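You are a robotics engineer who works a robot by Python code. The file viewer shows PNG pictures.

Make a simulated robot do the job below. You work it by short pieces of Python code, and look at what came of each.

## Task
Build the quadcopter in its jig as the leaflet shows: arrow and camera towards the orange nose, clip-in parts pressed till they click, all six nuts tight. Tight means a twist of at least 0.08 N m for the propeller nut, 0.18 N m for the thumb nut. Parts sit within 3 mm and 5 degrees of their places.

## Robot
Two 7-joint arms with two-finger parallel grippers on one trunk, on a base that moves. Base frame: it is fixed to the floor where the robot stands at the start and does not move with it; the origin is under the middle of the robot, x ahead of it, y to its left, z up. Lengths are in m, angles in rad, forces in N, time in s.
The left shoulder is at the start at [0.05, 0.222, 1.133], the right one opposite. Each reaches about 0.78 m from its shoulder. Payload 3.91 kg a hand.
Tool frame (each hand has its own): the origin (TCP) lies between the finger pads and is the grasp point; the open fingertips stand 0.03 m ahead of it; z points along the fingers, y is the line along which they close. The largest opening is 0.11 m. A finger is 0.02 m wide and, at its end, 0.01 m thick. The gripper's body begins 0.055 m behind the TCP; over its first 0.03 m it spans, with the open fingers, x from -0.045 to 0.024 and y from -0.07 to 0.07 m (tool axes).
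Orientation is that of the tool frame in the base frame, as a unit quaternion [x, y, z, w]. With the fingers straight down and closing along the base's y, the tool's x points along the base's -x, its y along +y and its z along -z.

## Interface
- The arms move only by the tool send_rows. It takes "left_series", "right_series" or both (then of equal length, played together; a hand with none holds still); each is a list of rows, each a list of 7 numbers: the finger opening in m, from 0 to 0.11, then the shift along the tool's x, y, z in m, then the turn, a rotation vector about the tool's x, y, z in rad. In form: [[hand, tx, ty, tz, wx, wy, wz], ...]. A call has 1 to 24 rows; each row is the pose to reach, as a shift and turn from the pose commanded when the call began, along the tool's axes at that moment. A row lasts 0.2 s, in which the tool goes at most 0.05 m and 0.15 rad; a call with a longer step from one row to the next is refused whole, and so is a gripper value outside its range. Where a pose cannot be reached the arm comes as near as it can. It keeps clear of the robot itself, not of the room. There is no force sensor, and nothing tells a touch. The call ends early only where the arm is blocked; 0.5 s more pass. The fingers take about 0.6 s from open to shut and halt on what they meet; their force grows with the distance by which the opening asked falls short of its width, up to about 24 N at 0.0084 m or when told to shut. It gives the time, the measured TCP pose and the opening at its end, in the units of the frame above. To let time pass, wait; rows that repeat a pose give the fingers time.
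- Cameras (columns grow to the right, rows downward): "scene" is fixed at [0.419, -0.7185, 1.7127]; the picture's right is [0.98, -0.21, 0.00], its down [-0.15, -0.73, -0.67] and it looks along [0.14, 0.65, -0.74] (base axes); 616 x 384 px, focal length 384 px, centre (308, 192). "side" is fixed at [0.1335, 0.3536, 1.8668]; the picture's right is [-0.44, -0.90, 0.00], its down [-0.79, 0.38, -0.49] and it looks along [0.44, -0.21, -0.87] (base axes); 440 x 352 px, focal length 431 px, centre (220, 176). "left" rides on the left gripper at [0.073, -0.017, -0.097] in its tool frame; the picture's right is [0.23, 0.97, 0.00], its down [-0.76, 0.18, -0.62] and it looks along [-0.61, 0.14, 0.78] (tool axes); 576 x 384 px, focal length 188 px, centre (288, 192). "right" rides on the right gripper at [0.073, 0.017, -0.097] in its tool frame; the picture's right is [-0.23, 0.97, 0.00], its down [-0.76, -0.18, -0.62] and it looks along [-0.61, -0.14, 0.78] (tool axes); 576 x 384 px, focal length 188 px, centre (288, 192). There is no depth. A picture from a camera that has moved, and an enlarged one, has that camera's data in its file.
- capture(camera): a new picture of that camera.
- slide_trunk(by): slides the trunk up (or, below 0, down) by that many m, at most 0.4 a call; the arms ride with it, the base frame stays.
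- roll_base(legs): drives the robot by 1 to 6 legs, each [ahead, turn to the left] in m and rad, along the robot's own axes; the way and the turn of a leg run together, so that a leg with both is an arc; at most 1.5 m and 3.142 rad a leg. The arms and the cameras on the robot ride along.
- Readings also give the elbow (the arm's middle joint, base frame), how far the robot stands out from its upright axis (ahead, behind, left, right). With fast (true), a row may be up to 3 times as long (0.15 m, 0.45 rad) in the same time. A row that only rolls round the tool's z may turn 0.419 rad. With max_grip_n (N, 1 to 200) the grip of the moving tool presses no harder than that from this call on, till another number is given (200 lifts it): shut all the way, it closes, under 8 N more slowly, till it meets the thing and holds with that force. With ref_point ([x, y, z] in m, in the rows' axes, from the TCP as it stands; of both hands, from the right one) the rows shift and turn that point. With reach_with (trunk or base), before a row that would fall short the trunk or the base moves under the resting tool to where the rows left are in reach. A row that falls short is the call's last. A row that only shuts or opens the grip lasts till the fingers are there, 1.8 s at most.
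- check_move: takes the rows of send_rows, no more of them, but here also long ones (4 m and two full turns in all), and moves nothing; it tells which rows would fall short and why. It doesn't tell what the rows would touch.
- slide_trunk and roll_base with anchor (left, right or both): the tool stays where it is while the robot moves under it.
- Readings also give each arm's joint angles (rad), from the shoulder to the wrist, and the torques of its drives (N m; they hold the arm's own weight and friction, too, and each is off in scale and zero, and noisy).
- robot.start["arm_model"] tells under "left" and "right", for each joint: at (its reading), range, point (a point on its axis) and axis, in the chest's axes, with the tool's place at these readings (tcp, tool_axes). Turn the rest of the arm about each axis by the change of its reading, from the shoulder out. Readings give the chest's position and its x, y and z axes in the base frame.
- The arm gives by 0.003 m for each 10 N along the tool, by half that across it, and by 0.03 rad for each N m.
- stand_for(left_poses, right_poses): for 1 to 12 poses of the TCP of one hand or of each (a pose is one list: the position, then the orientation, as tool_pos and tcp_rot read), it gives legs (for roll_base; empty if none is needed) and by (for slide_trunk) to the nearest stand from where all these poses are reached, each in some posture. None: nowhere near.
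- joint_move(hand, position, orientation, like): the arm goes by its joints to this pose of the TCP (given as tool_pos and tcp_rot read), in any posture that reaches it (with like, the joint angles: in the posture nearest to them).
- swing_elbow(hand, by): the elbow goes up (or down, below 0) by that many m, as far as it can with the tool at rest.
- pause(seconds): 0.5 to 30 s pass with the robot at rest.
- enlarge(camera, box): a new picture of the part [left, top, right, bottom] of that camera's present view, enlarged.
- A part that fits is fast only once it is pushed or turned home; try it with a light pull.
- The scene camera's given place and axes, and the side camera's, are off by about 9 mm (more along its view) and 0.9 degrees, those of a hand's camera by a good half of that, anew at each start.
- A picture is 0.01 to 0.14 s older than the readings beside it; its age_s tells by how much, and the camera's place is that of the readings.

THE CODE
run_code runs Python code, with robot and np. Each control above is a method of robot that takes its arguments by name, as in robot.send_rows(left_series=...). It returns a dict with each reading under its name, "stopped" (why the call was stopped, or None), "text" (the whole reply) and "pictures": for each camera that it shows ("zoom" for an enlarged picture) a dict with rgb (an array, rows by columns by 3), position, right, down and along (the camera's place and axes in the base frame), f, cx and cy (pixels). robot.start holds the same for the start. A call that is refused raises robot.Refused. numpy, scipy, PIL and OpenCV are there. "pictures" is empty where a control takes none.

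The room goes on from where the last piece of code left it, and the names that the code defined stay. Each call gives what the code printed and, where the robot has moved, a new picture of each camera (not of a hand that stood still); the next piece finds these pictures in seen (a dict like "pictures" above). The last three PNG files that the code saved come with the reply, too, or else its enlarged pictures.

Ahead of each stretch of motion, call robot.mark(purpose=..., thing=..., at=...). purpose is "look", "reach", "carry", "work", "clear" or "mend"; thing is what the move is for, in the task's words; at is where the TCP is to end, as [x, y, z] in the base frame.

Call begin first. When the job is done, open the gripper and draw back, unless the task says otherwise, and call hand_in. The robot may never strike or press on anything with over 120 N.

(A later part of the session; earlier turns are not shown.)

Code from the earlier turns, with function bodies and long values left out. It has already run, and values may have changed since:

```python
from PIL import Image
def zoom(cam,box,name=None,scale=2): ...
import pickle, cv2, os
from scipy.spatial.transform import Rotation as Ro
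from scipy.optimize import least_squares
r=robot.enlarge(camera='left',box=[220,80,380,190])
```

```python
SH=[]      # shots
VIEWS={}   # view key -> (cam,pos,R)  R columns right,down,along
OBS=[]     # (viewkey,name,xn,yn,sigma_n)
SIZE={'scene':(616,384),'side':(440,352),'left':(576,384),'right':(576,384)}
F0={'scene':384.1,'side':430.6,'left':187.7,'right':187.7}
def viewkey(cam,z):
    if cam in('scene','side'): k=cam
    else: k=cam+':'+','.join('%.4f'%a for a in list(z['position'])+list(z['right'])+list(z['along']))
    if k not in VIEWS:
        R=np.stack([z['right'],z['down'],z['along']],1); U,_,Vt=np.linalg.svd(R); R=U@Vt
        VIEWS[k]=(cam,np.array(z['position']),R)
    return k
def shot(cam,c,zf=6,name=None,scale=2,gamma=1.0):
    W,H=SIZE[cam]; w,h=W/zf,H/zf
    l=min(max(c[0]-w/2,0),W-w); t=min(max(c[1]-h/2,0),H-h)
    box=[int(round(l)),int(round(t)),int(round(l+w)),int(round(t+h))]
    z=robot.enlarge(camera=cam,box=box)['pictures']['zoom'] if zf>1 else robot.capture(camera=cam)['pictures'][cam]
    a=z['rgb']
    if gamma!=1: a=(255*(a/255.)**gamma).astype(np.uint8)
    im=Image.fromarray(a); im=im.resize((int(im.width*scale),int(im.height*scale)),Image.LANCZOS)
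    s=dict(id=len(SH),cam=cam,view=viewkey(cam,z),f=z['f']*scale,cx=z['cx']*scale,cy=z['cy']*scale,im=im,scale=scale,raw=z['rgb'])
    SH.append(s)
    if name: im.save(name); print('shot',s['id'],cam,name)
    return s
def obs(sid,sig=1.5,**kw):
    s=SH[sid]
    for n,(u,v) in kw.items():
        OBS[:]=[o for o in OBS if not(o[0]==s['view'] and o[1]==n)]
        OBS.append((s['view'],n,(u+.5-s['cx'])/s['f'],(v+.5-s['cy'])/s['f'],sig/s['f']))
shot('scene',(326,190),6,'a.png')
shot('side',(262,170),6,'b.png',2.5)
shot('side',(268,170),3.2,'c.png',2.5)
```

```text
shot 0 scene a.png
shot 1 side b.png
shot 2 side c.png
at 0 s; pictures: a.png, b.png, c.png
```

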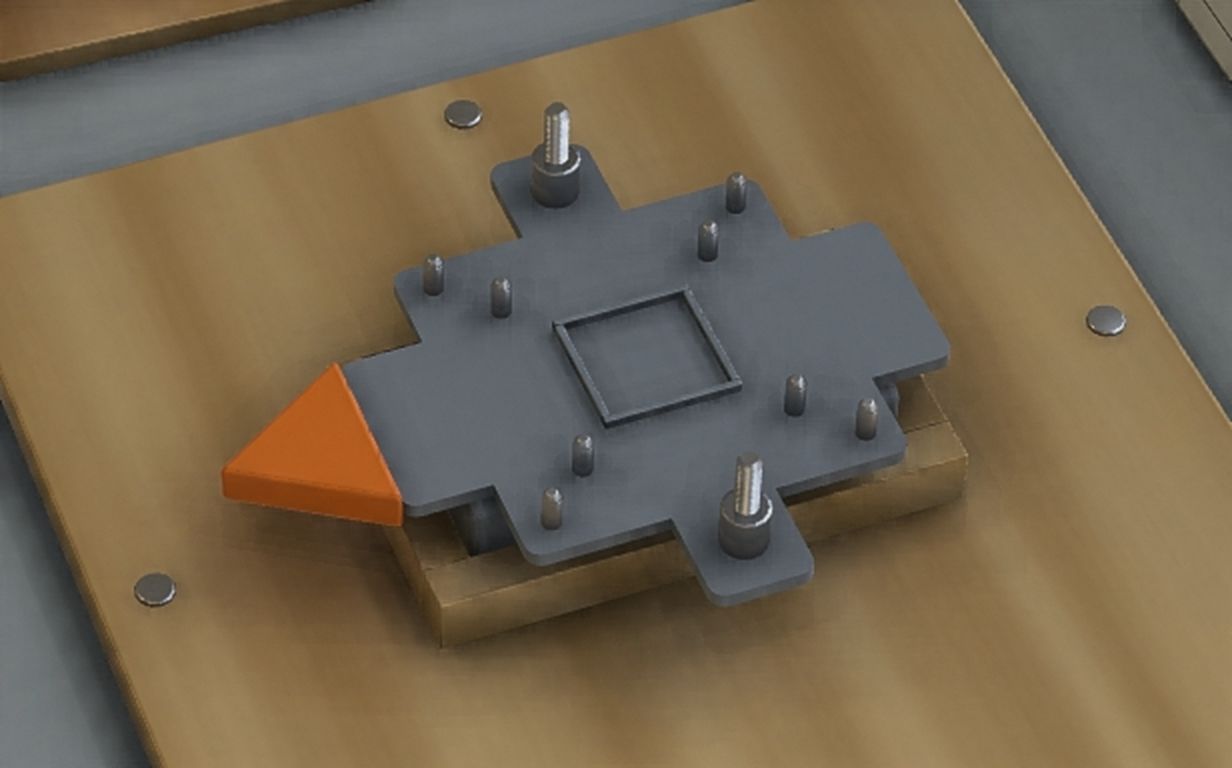

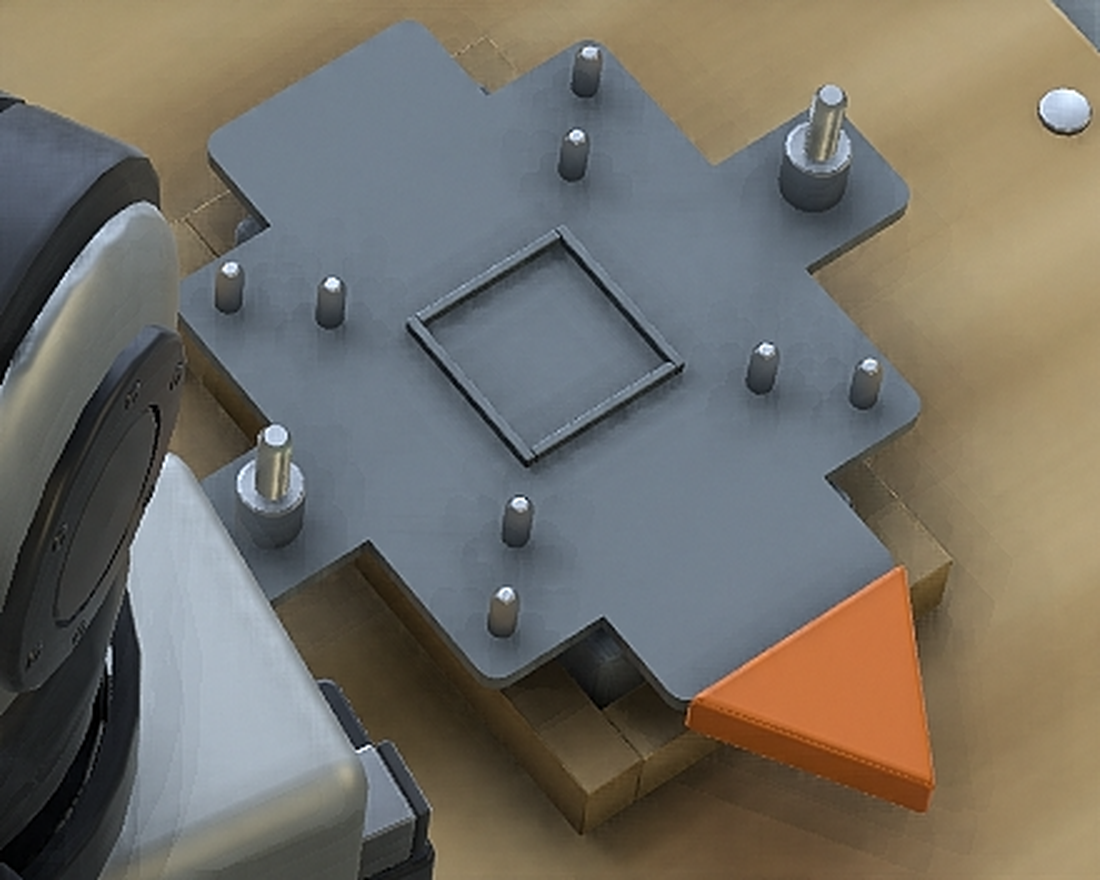

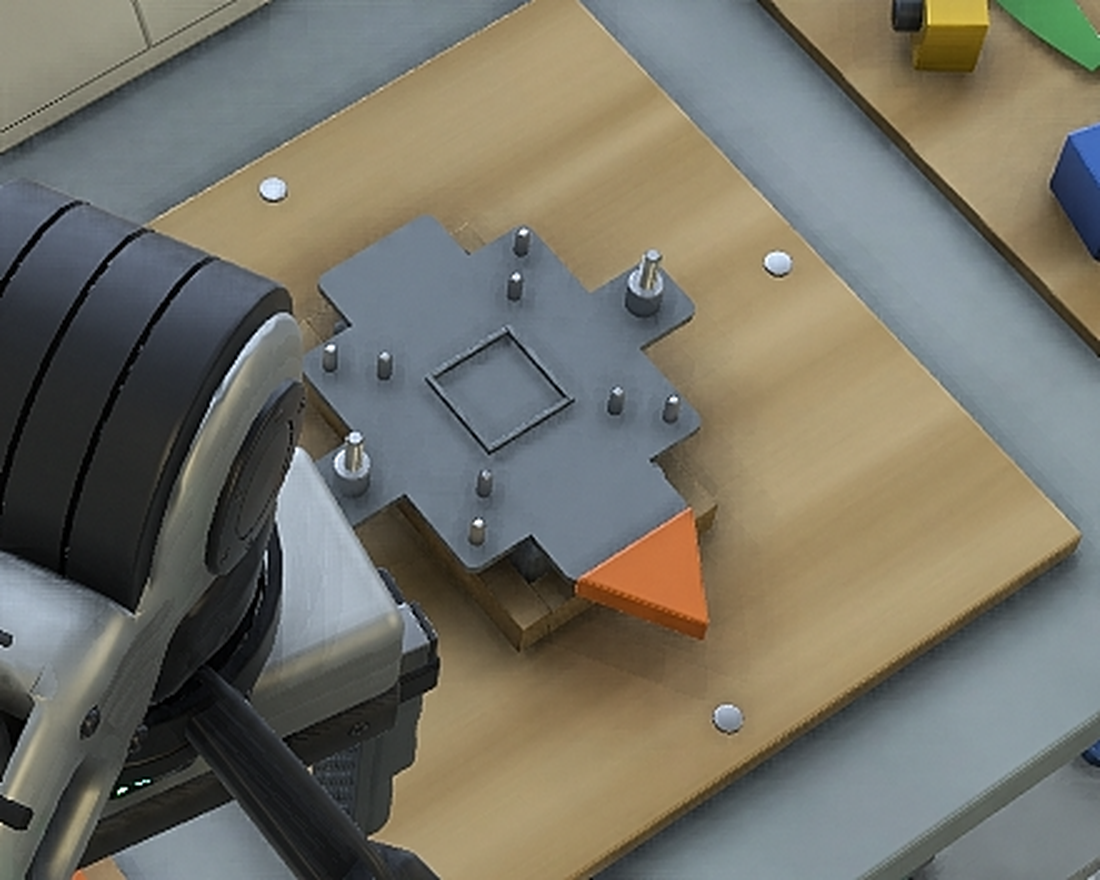

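```python
obs(0,scL=(462,113),scF=(1105,319),scN=(154,588),sL=(556,108),sR=(749,459),pNLo=(433,259),pNLi=(500,281),pFLo=(737,176),pFLi=(709,224),pFRi=(797,378),pFRo=(869,402),pNRi=(583,440),pNRo=(552,493),fNL=(552,323),fFL=(688,288),fFR=(743,382),fNR=(606,421))
obs(1,scR=(1064,109),sR=(830,95),sL=(275,435),pFRo=(589,51),pFRi=(575,134),pFLo=(230,268),pFLi=(332,284),pNRi=(766,348),pNRo=(870,364),pNLi=(519,503),pNLo=(505,594),fFR=(562,225),fFL=(406,322),fNR=(685,366),fNL=(528,461))
obs(2,scF=(273,188),scN=(728,717))
shot('right',(364,178),4.6,'a.png')
shot('left',(170,150),4.4,'b.png')
shot('left',(303,135),4,'c.png')
```

```text
shot 3 right a.png
shot 4 left b.png
shot 5 left c.png
at 0 s; pictures: a.png, b.png, c.png
```

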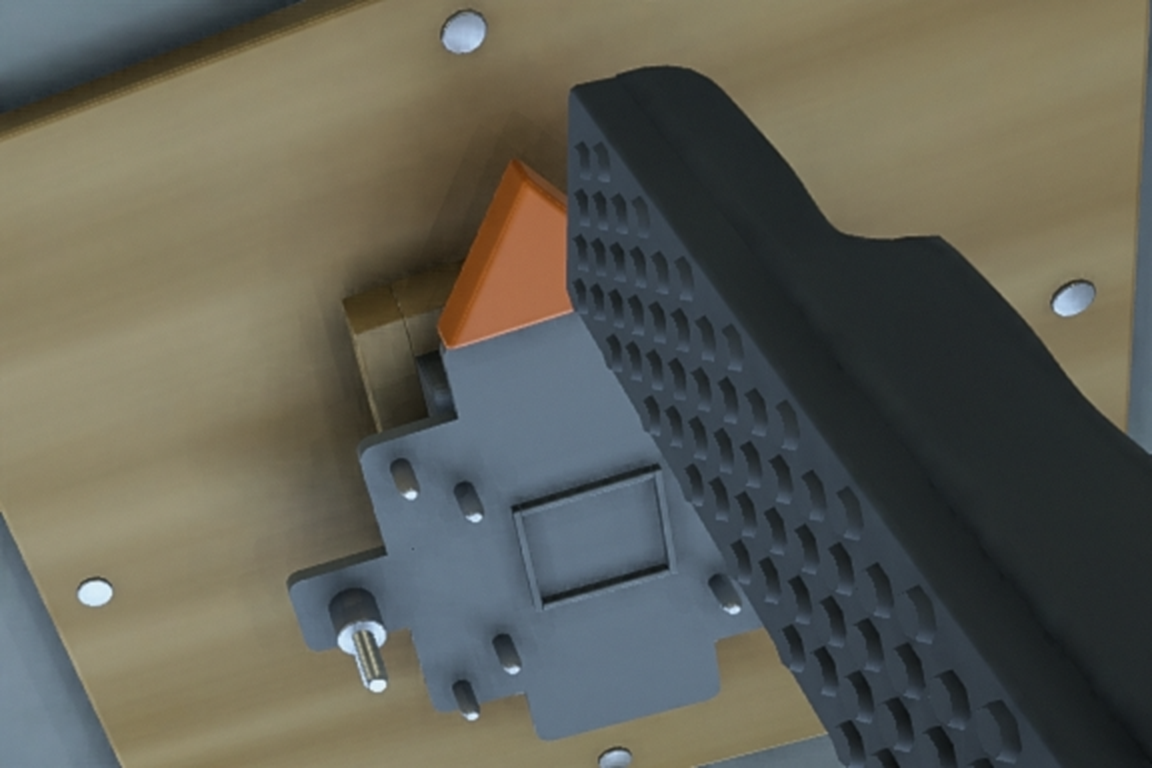

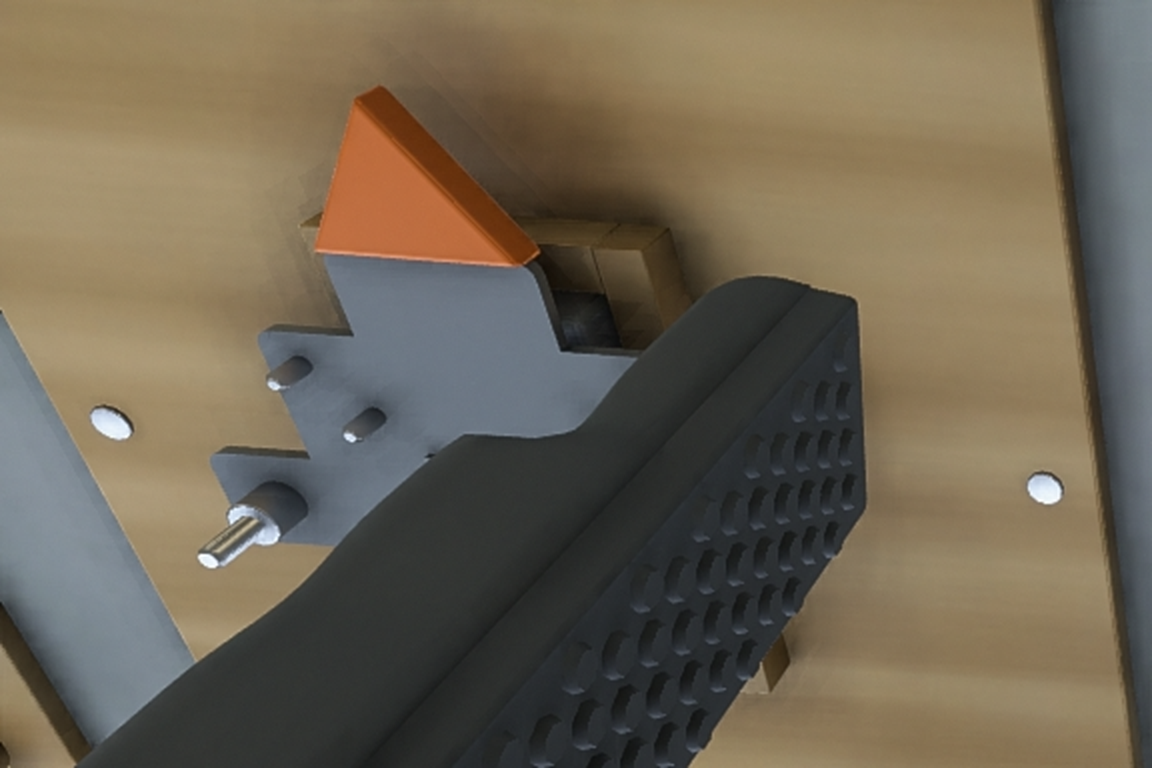

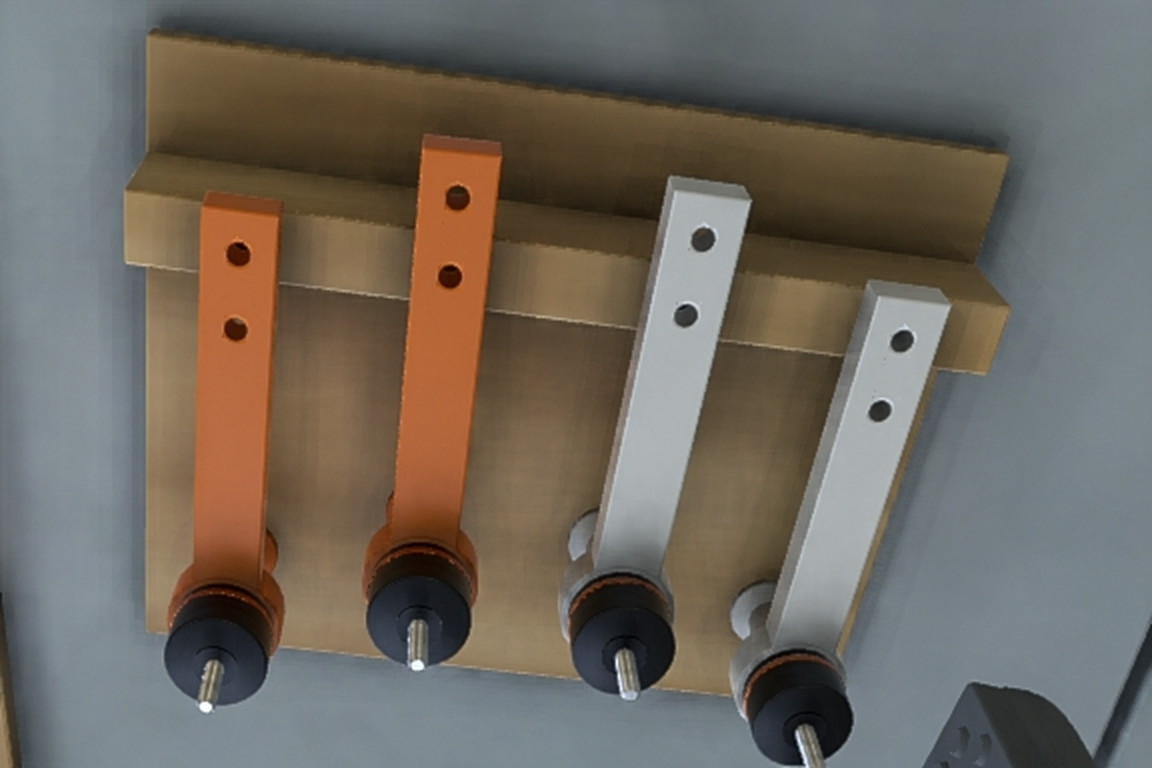

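```python
shot('right',(248,210),4.4,'a.png')
shot('left',(52,140),3.0,'b.png')
shot('left',(312,214),6,'c.png',gamma=0.7)
```

```text
shot 6 right a.png
shot 7 left b.png
shot 8 left c.png
at 0 s; pictures: a.png, b.png, c.png
```

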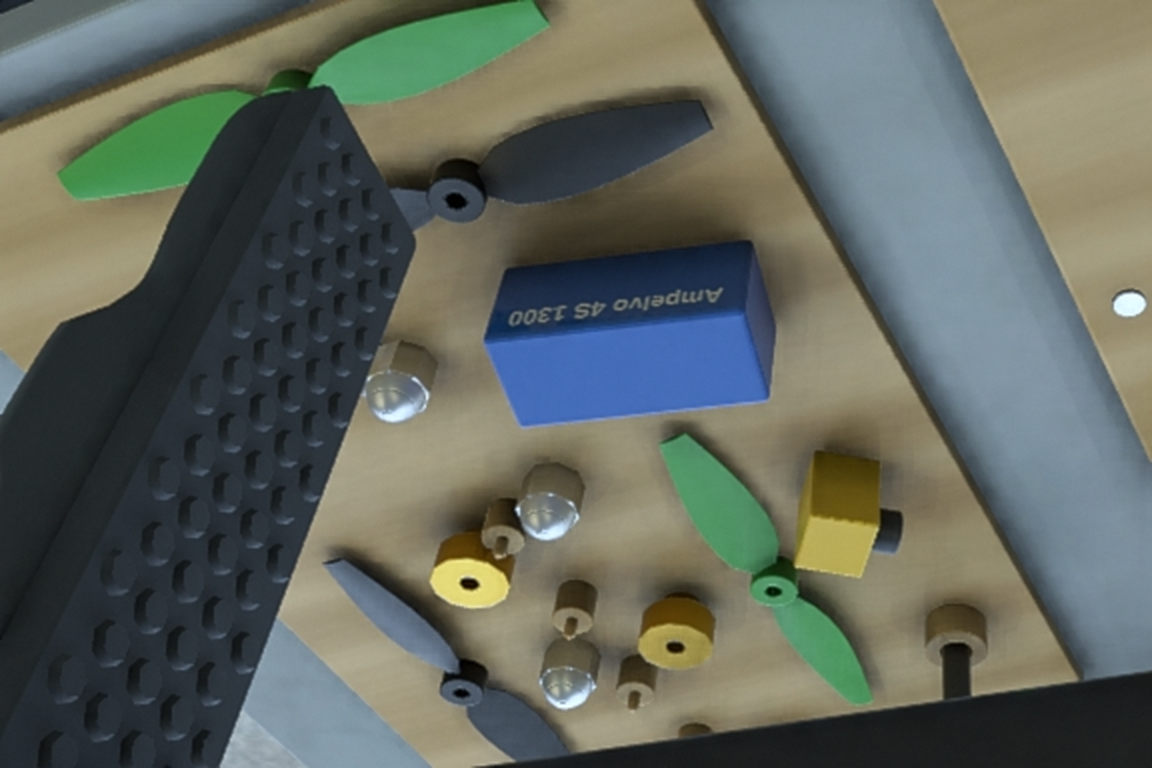

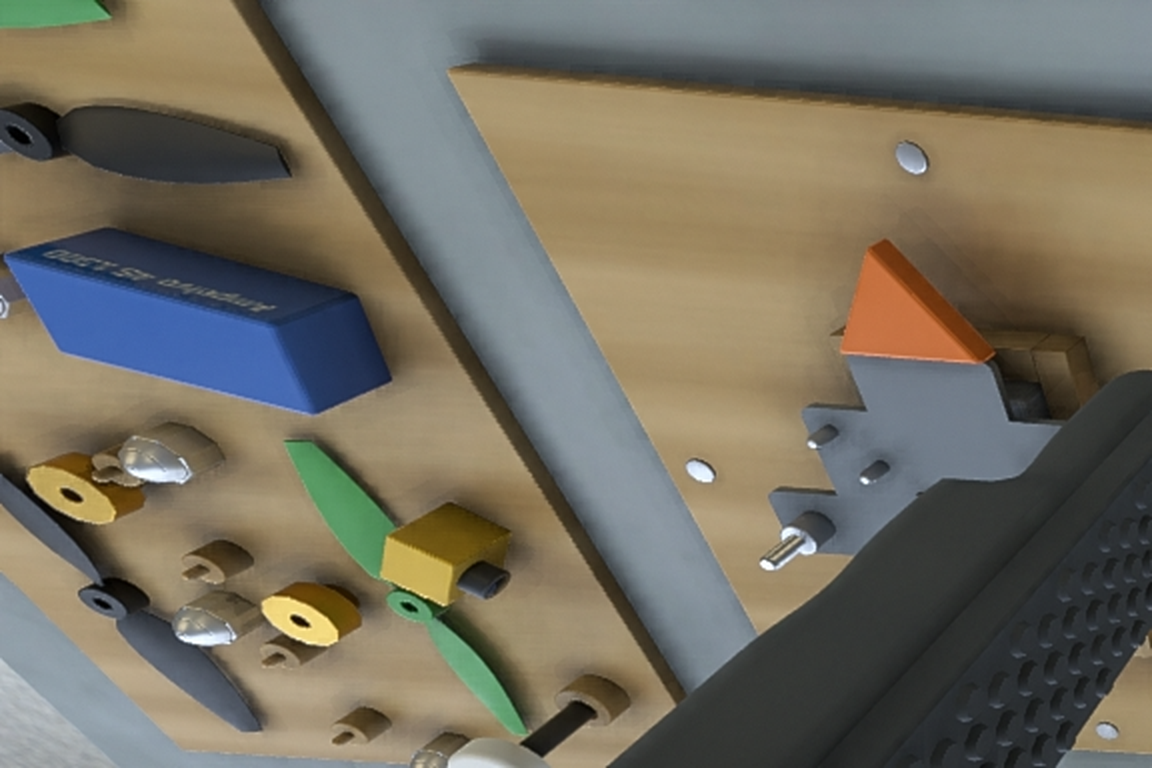

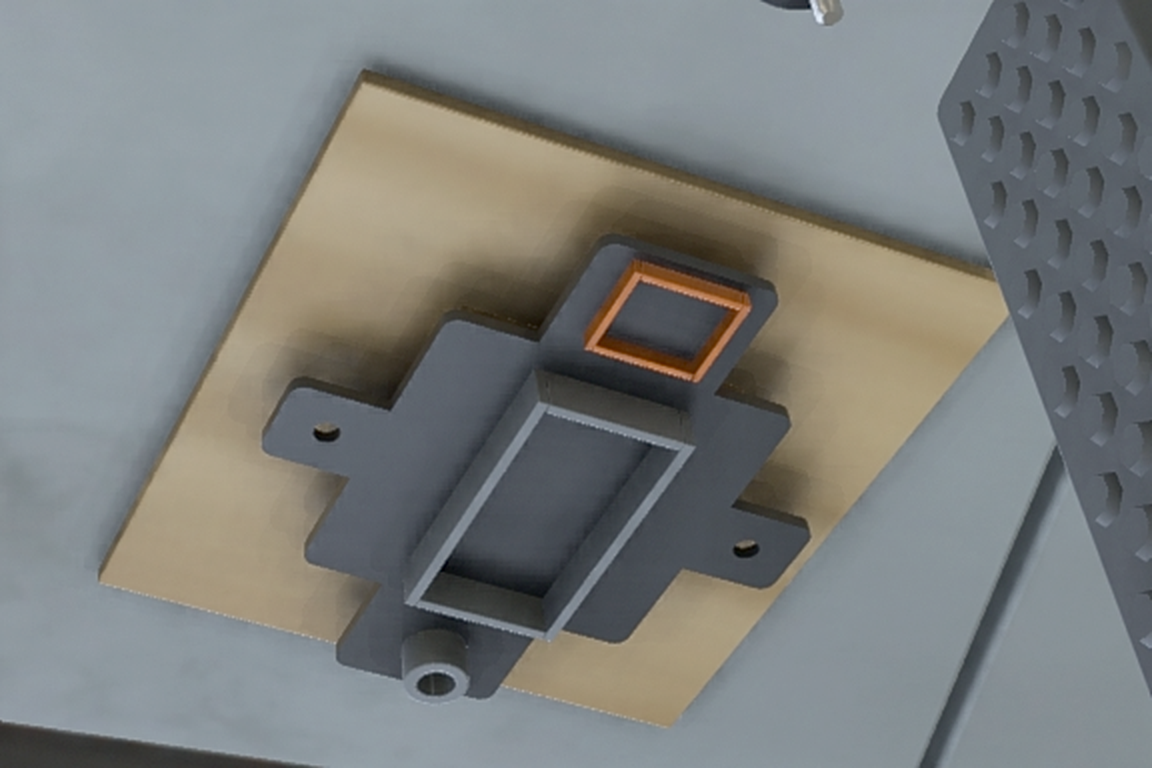

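```python
obs(3,scN=(463,32),scL=(1073,298),scR=(94,592),scF=(614,759),sR=(377,685),pNRo=(411,495),pNRi=(476,517),pFRi=(514,669),pFRo=(473,716),pFLi=(734,609),fNR=(512,510),fNL=(661,469),fFL=(676,572),fFR=(537,611))
obs(4,scR=(111,423),scL=(1045,488),sR=(208,561),pNRo=(272,385),pNRi=(349,437))
obs(5,A1i=(238,253),A1o=(235,328),A1s=(206,707),A2i=(457,197),A2o=(450,275),A2s=(417,664),A3i=(703,238),A3o=(685,314),A3s=(629,694),A4i=(902,340),A4o=(879,410))
obs(6,K1=(456,200),T1=(469,583),T2=(675,647),G2=(773,591),K2=(461,691),g1=(501,555),g2=(570,635),g3=(633,707))
obs(7,scN=(911,157),scF=(1107,731),K1=(17,133),T1=(71,495),T2=(301,621),G2=(410,605),K2=(101,601),g2=(189,574),g3=(267,662),g4=(338,739))
obs(8,tR=(326,431),tL=(746,548),tA=(435,683),bNR=(539,402),bNL=(695,447),bFL=(550,640),bFR=(405,603),cNR=(635,272),cNL=(751,308),cFL=(697,382),cFR=(585,347))
shot('scene',(405,288),6,'a.png')
shot('scene',(280,130),6,'b.png')
shot('scene',(340,113),6,'c.png',gamma=0.7)
```

```text
shot 9 scene a.png
shot 10 scene b.png
shot 11 scene c.png
at 0 s; pictures: a.png, b.png, c.png
```

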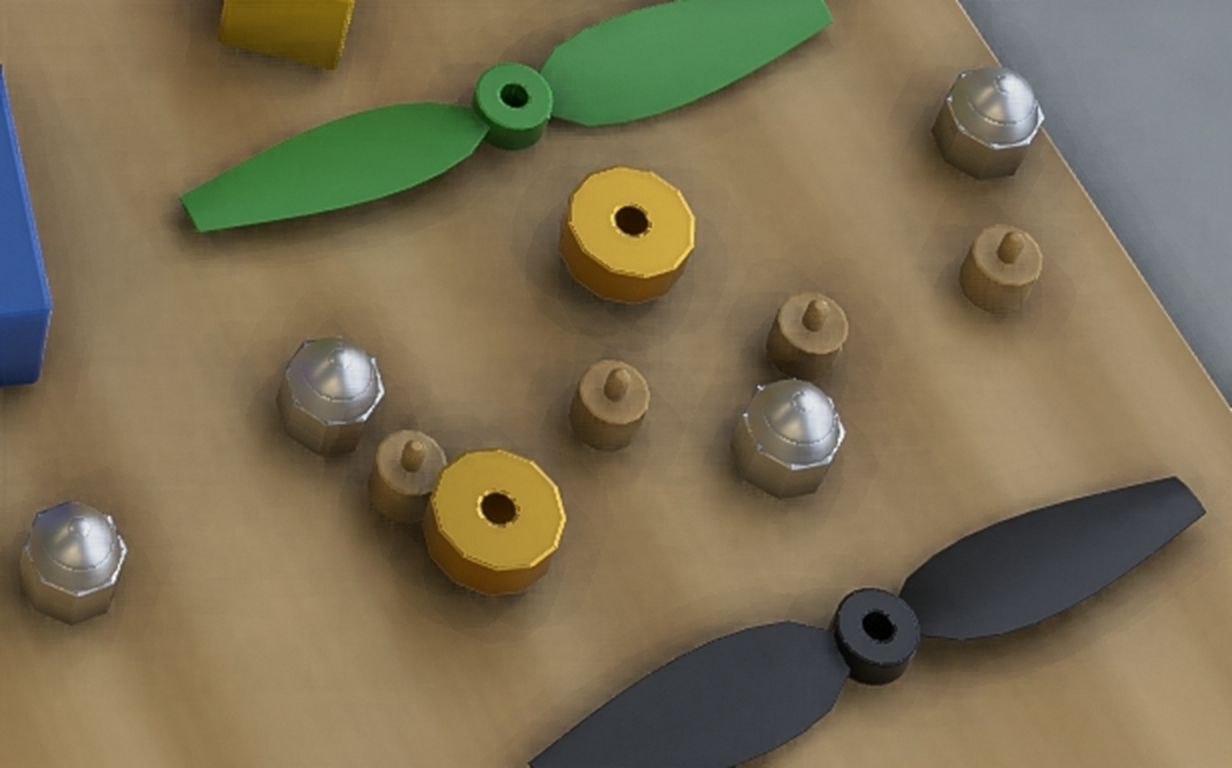

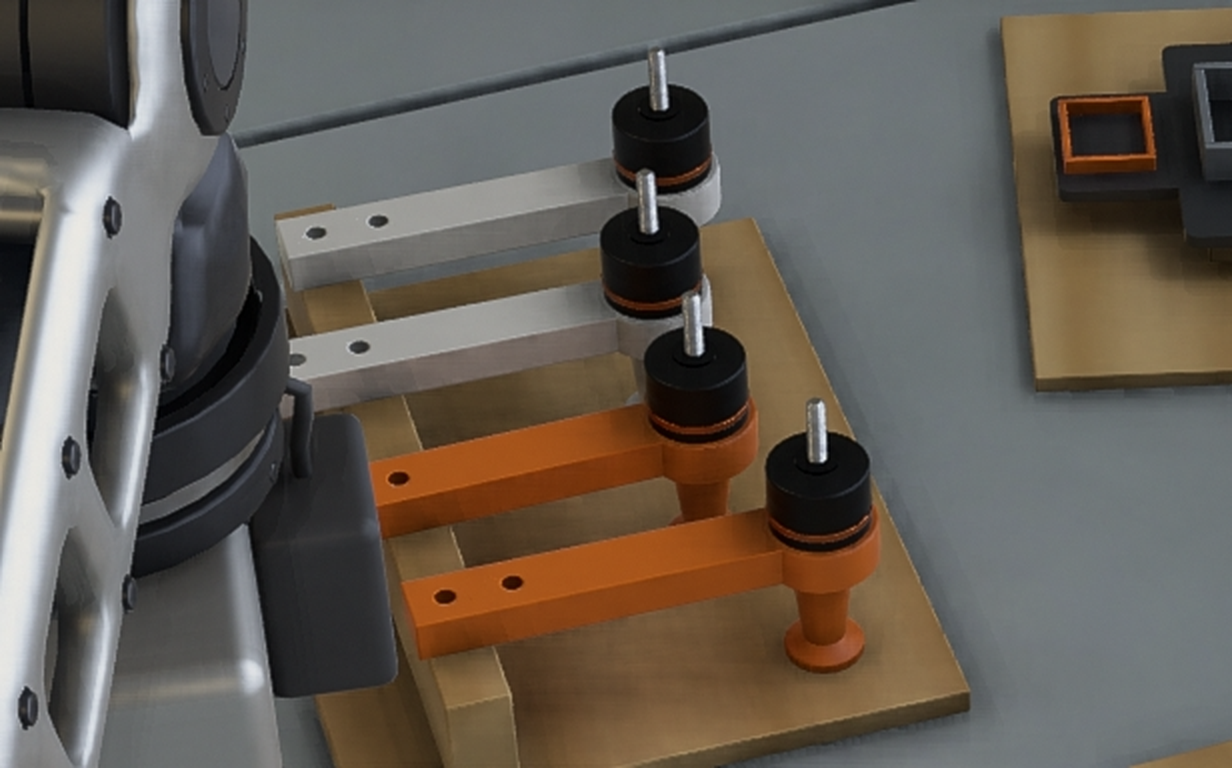

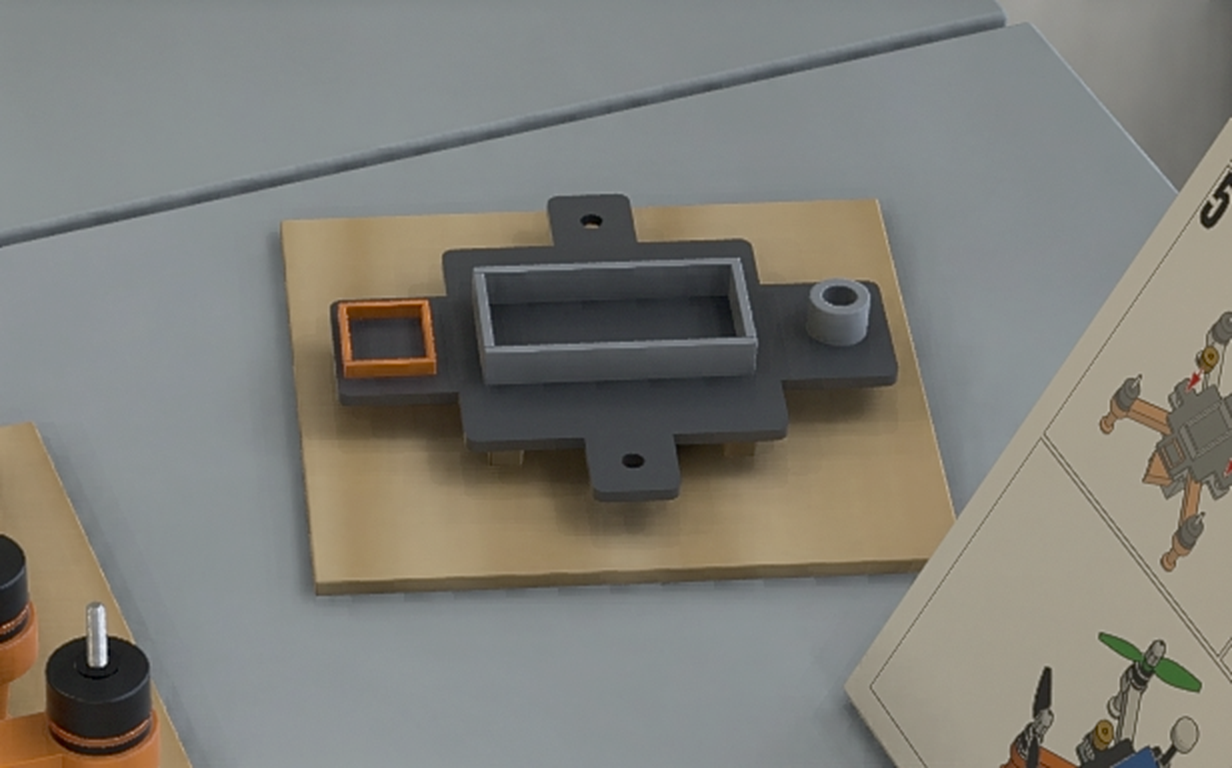

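```python
shot('side',(328,95),6,'a.png',2.5)
shot('side',(106,188),6,'b.png',2.5,gamma=0.7)
shot('side',(362,120),6,'c.png',2.5)
```

```text
shot 12 side a.png
shot 13 side b.png
shot 14 side c.png
at 0 s; pictures: a.png, b.png, c.png
```

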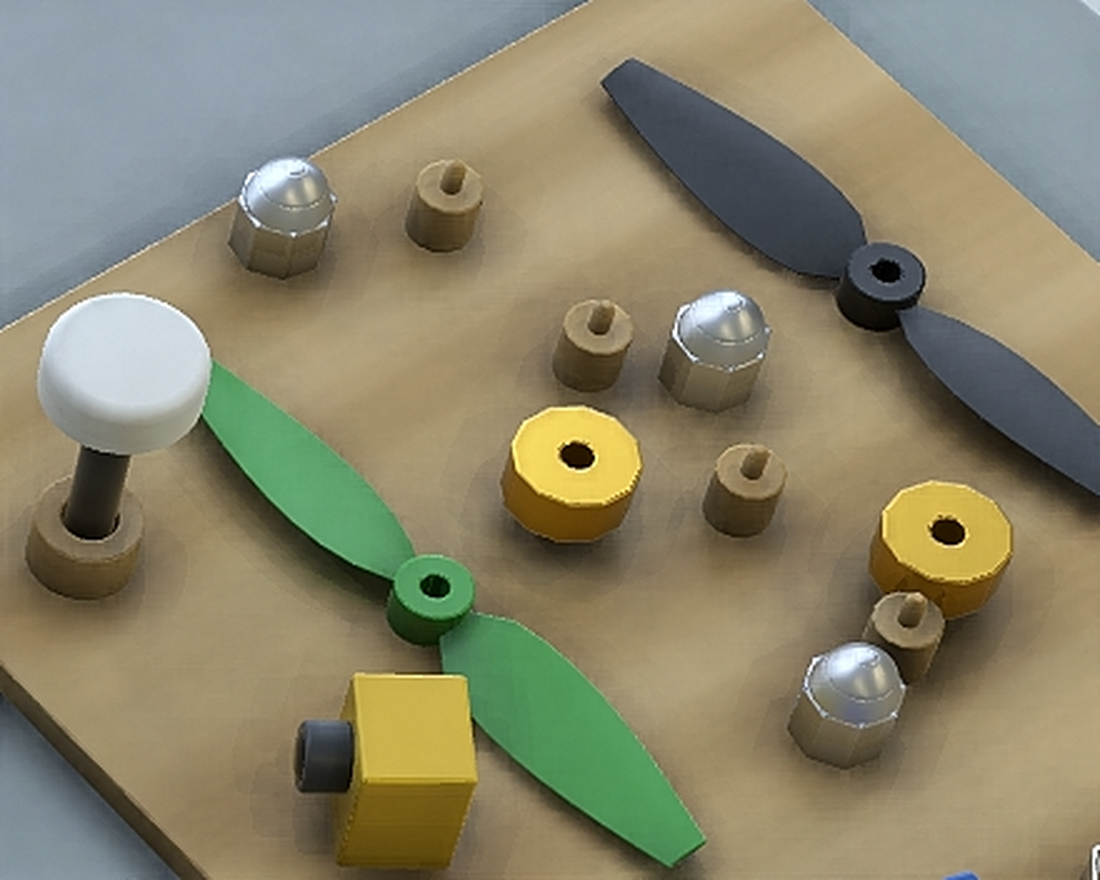

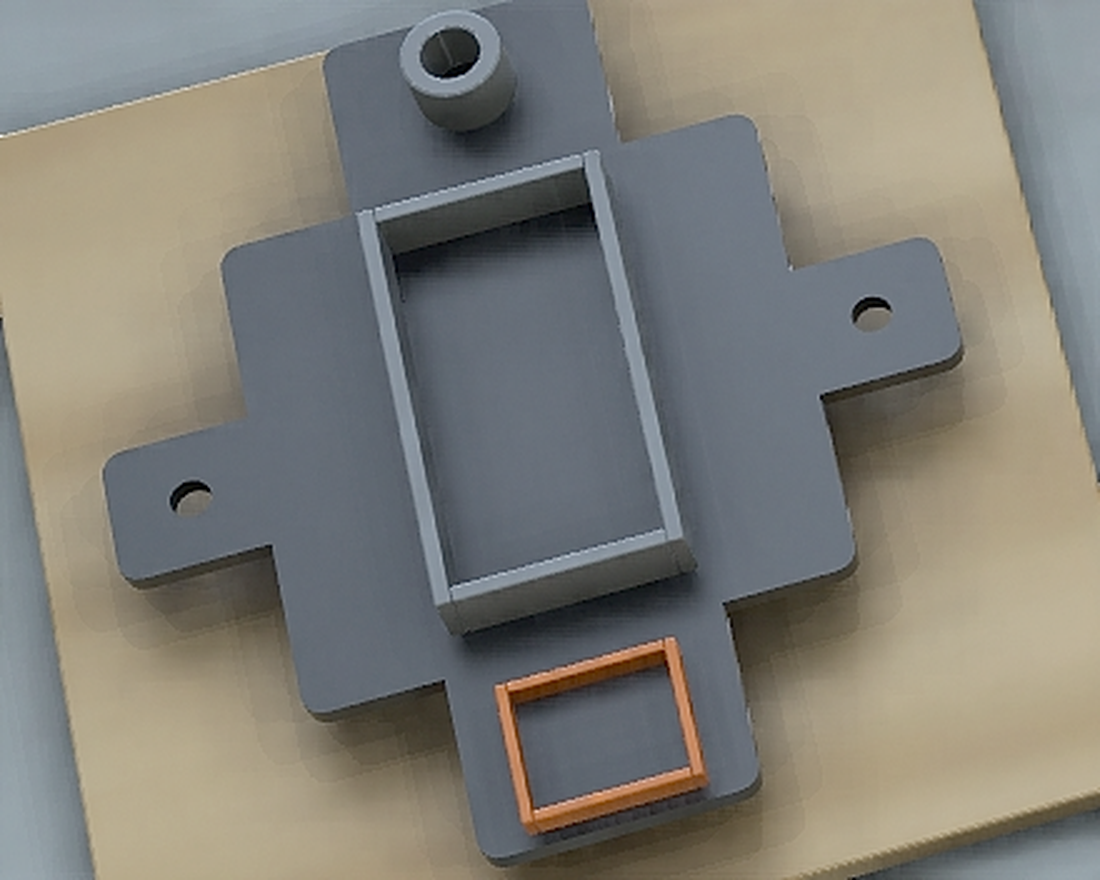

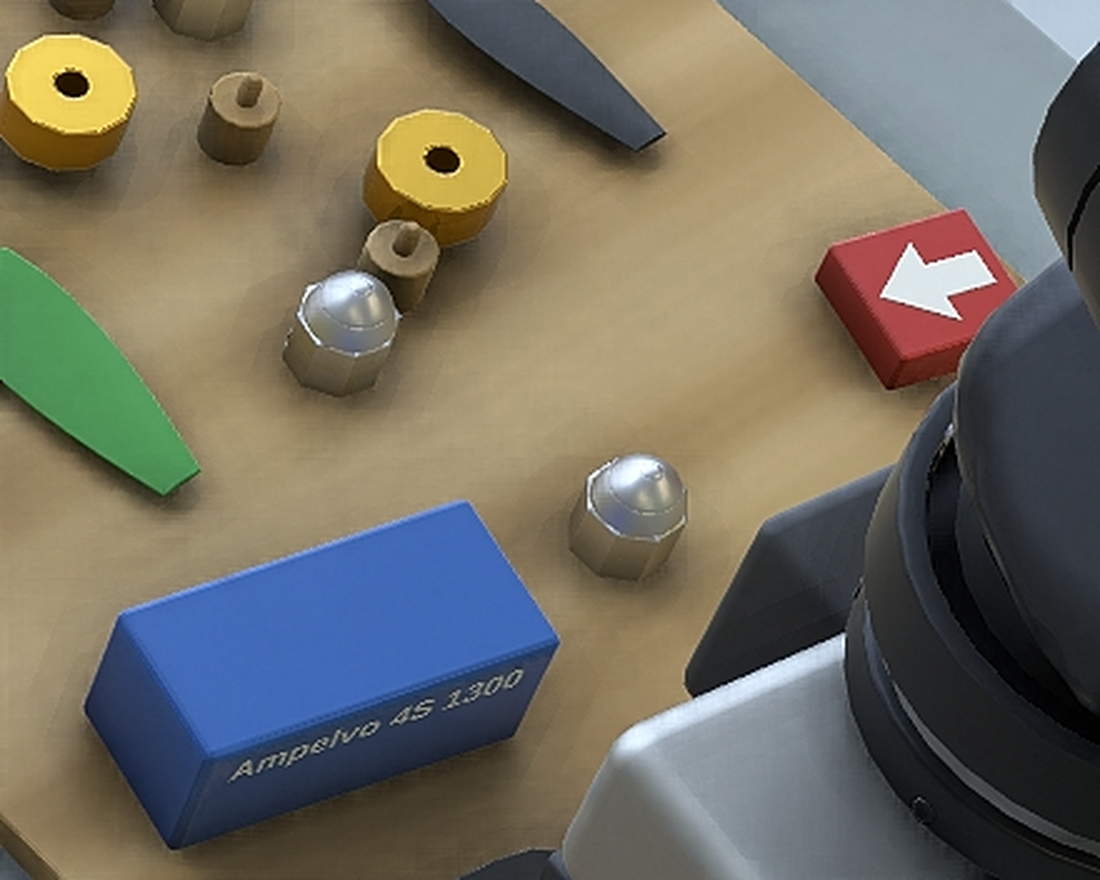

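```python
obs(9,G2=(514,94),T2=(631,220),T1=(498,508),K2=(879,625),g1=(415,446),g2=(619,374),g3=(818,305),g4=(1013,237))
obs(10,A1i=(445,596),A1o=(512,582),A1s=(815,403),A2o=(398,478),A2s=(692,297),A3i=(295,359),A3o=(358,347),A3s=(645,175),A4i=(315,233),A4o=(378,220),A4s=(656,52))
obs(11,tL=(591,220),tR=(633,460),tA=(840,294),bNL=(472,267),bFL=(741,257),bFR=(757,343),bNR=(484,351),cNL=(338,302),cFL=(430,299),cFR=(437,362),cNR=(346,366))
obs(12,K2=(885,271),T2=(577,455),T1=(947,531),G2=(434,586),g4=(457,165),g3=(605,305),g2=(760,451),g1=(914,599))
obs(13,tL=(190,497),tR=(871,312),tA=(450,51),bFL=(357,212),bFR=(598,150),bNR=(682,537),bNL=(439,605),cFL=(495,686),cFR=(675,636),cNR=(704,777),cNL=(523,827))
from scipy.sparse import lil_matrix
CAMS=['scene','side','left','right']
MOUNT={c:np.zeros(6) for c in CAMS}; VN={}; PT={}
LEVEL=[]   # groups of points with equal z
FIX={}     # name -> (xyz, sigma)
def campose(k,M=None,V=None):
    cam,p,R=VIEWS[k]; m=(M or MOUNT)[cam]; v=(V if V is not None else VN).get(k,np.zeros(6))
    p=p+v[:3]; R=Ro.from_rotvec(v[3:]).as_matrix()@R
    return p+R@m[:3], R@Ro.from_rotvec(m[3:]).as_matrix()
def tri(rays):
    A=np.zeros((3,3));b=np.zeros(3)
    for p,d in rays:
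        d=d/np.linalg.norm(d);P=np.eye(3)-np.outer(d,d);A+=P;b+=P@p
    return np.linalg.solve(A,b)
VSIG=[0.0007,0.0015]
def solve(verbose=True,extra=None):
    cnt={}
    for o in OBS: cnt.setdefault(o[1],set()).add(o[0])
    names=[n for n in cnt if len(cnt[n])>=2]
    ob=[o for o in OBS if o[1] in names]
    hv=sorted({o[0] for o in ob if ':' in o[0]})
    for n in names:
        if n not in PT:
            PT[n]=tri([(campose(o[0])[0],campose(o[0])[1]@[o[2],o[3],1]) for o in ob if o[1]==n])
    x0=np.concatenate([MOUNT[c] for c in CAMS]+[VN.get(k,np.zeros(6)) for k in hv]+[PT[n] for n in names])
    ni={n:i for i,n in enumerate(names)}; vs=sorted({o[0] for o in ob}); vi={k:i for i,k in enumerate(vs)}
    oi=np.array([ni[o[1]] for o in ob]); ov=np.array([vi[o[0]] for o in ob]); uv=np.array([o[2:4] for o in ob]); sg=np.array([o[4] for o in ob])
    def unpack(x):
        M={c:x[6*i:6*i+6] for i,c in enumerate(CAMS)}
        V={k:x[24+6*i:30+6*i] for i,k in enumerate(hv)}
        return M,V,x[24+6*len(hv):].reshape(-1,3)
    def res(x):
        M,V,P=unpack(x); ps=[campose(k,M,V) for k in vs]
        pp=np.array([a for a,b in ps])[ov]; RR=np.array([b for a,b in ps])[ov]
        q=np.einsum('nij,ni->nj',RR,P[oi]-pp)
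        r=[((q[:,:2]/q[:,2:]-uv)/sg[:,None]).ravel()]
        for c in CAMS:
            s=1 if c in('scene','side') else .55
            r.append(M[c]/(s*np.array([.005,.005,.009,.009,.009,.009])))
        for k in hv: r.append(V[k]/np.array([VSIG[0]]*3+[VSIG[1]]*3))
        for g in LEVEL:
            z=np.array([P[ni[n],2] for n in g if n in ni])
            if len(z)>1: r.append((z-z.mean())/.0001)
        if extra: r.append(extra(M,V,{n:P[ni[n]] for n in names}))
        return np.concatenate(r)
    sol=least_squares(res,x0,x_scale=0.001,loss='soft_l1',f_scale=2.0,max_nfev=40)
    M,V,P=unpack(sol.x); MOUNT.update(M); VN.update(V)
    for n in names: PT[n]=P[ni[n]]
    e=res(sol.x)[:2*len(ob)].reshape(-1,2)
    global COV; COV=np.linalg.inv(sol.jac.T@sol.jac); sd=np.sqrt(np.diag(COV))
    if verbose:
        print('rms',np.sqrt((e**2).mean()),'n',len(ob))
        for i,c in enumerate(CAMS): print(c,MOUNT[c],'sd',sd[6*i:6*i+6])
        for o,ee in zip(ob,e):
            if np.linalg.norm(ee)>2.2: print('  big',o[0][:14],o[1],ee)
    return names
LEVEL[:]=[['scN','scF','scL','scR'],['sL','sR'],['pNLo','pNLi','pFLo','pFLi','pFRi','pFRo','pNRi','pNRo'],['fNL','fFL','fFR','fNR'],['g1','g2','g3','g4'],['K1','K2','G1','G2'],['T1','T2'],['A1i','A1o','A2i','A2o','A3i','A3o','A4i','A4o'],['A1s','A2s','A3s','A4s'],['tL','tR'],['bNL','bFL','bFR','bNR'],['cNL','cFL','cFR','cNR']]
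for n in solve(): print(n,PT[n])
```

```text
rms 0.5168568569482894 n 140
scene [-0.0012 -0.0026  0.0005 -0.0072 -0.0172 -0.004 ] sd [0.0035 0.0034 0.0063 0.0021 0.0027 0.0026]
side [ 0.0019 -0.0013  0.0094  0.0055  0.      0.0052] sd [0.003  0.0026 0.0054 0.0021 0.0025 0.0027]
left [ 0.003   0.0007  0.0054 -0.0013  0.0043 -0.0016] sd [0.0025 0.002  0.0034 0.0022 0.0027 0.0027]
right [-0.0034  0.0002 -0.0026 -0.0046 -0.0026  0.0045] sd [0.0024 0.002  0.0033 0.0028 0.0028 0.0028]
scL [0.5926 0.123  0.8651]
scF [0.7352 0.0185 0.8651]
scN [ 0.4883 -0.0194  0.8651]
sL [0.6026 0.0589 0.927 ]
sR [ 0.6209 -0.0597  0.927 ]
pNLo [0.5667 0.0327 0.909 ]
pNLi [0.5811 0.0221 0.909 ]
pFLo [0.6449 0.0446 0.909 ]
pFLi [0.6342 0.0302 0.909 ]
pFRi [ 0.6427 -0.0228  0.909 ]
pFRo [ 0.6571 -0.0335  0.909 ]
pNRi [ 0.5894 -0.0311  0.909 ]
pNRo [ 0.5788 -0.0457  0.909 ]
fNL [0.592  0.0138 0.9005]
fFL [0.6264 0.0191 0.9005]
fFR [ 0.6317 -0.0146  0.9005]
fNR [ 0.5969 -0.0201  0.9005]
scR [ 0.6311 -0.124   0.8651]
A1i [0.456  0.1987 0.9063]
A1o [0.4739 0.2005 0.9063]
A1s [0.5579 0.2096 0.9449]
A2o [0.4494 0.2483 0.9063]
A2s [0.5331 0.2596 0.9449]
A3i [0.4274 0.304  0.9064]
A3o [0.4451 0.3056 0.9064]
A3s [0.5291 0.3144 0.9449]
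A4i [0.4389 0.3591 0.9064]
A4o [0.4569 0.361  0.9064]
K1 [ 0.5461 -0.2966  0.8695]
T1 [ 0.6889 -0.3526  0.8783]
T2 [ 0.7368 -0.2982  0.8783]
G2 [ 0.7268 -0.2608  0.8695]
K2 [ 0.7549 -0.3864  0.8695]
g1 [ 0.6775 -0.3369  0.8786]
g2 [ 0.7217 -0.3305  0.8786]
g3 [ 0.7662 -0.3241  0.8786]
g4 [ 0.8106 -0.3176  0.8786]
tR [0.7366 0.3283 0.8739]
tL [0.754  0.447  0.8739]
tA [0.8124 0.3776 0.8862]
bNR [0.7021 0.3727 0.8859]
bNL [0.708  0.4142 0.8859]
bFL [0.7883 0.4026 0.8859]
bFR [0.7817 0.3606 0.8859]
cNR [0.6622 0.3844 0.8785]
cNL [0.6666 0.4149 0.8785]
cFL [0.6937 0.4108 0.8785]
cFR [0.689  0.3803 0.8785]
at 0 s; pictures: none, as the robot has not moved
```

```python
def proj(s,P):
    p,R=campose(s['view']); q=(np.atleast_2d(P)-p)@R
    return np.stack([q[:,0]/q[:,2]*s['f']+s['cx']-.5,q[:,1]/q[:,2]*s['f']+s['cy']-.5],1)
def ray(s,uv):
    p,R=campose(s['view']); return p,R@[(uv[0]+.5-s['cx'])/s['f'],(uv[1]+.5-s['cy'])/s['f'],1]
def onz(s,uv,z):
    p,d=ray(s,uv); return p+d*(z-p[2])/d[2]
def tri2(*a):
    rs=[ray(SH[i],uv) for i,uv in a]; P=tri(rs)
    e=[np.linalg.norm(proj(SH[i],P)[0]-uv) for i,uv in a]
    return P,np.round(e,1)
def montage(ims,name,cols=2):
    w=max(i.width for i in ims);h=max(i.height for i in ims); rows=(len(ims)+cols-1)//cols
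    M=Image.new('RGB',(w*cols,h*rows))
    for k,i in enumerate(ims): M.paste(i,((k%cols)*w,(k//cols)*h))
    M.save(name)
a=[shot('left',c,6,None,1,0.6) for c in[(185,160),(365,195)]]+[shot('right',c,6,None,1,0.6) for c in[(212,195),(380,165)]]
montage([s['im'] for s in a],'a.png'); print([s['id'] for s in a])
shot('scene',(240,60),4,'b.png',gamma=0.7)
shot('side',(356,170),6,'c.png',2,gamma=0.7)
```

```text
[15, 16, 17, 18]
shot 19 scene b.png
shot 20 side c.png
at 0 s; pictures: a.png, b.png, c.png
```

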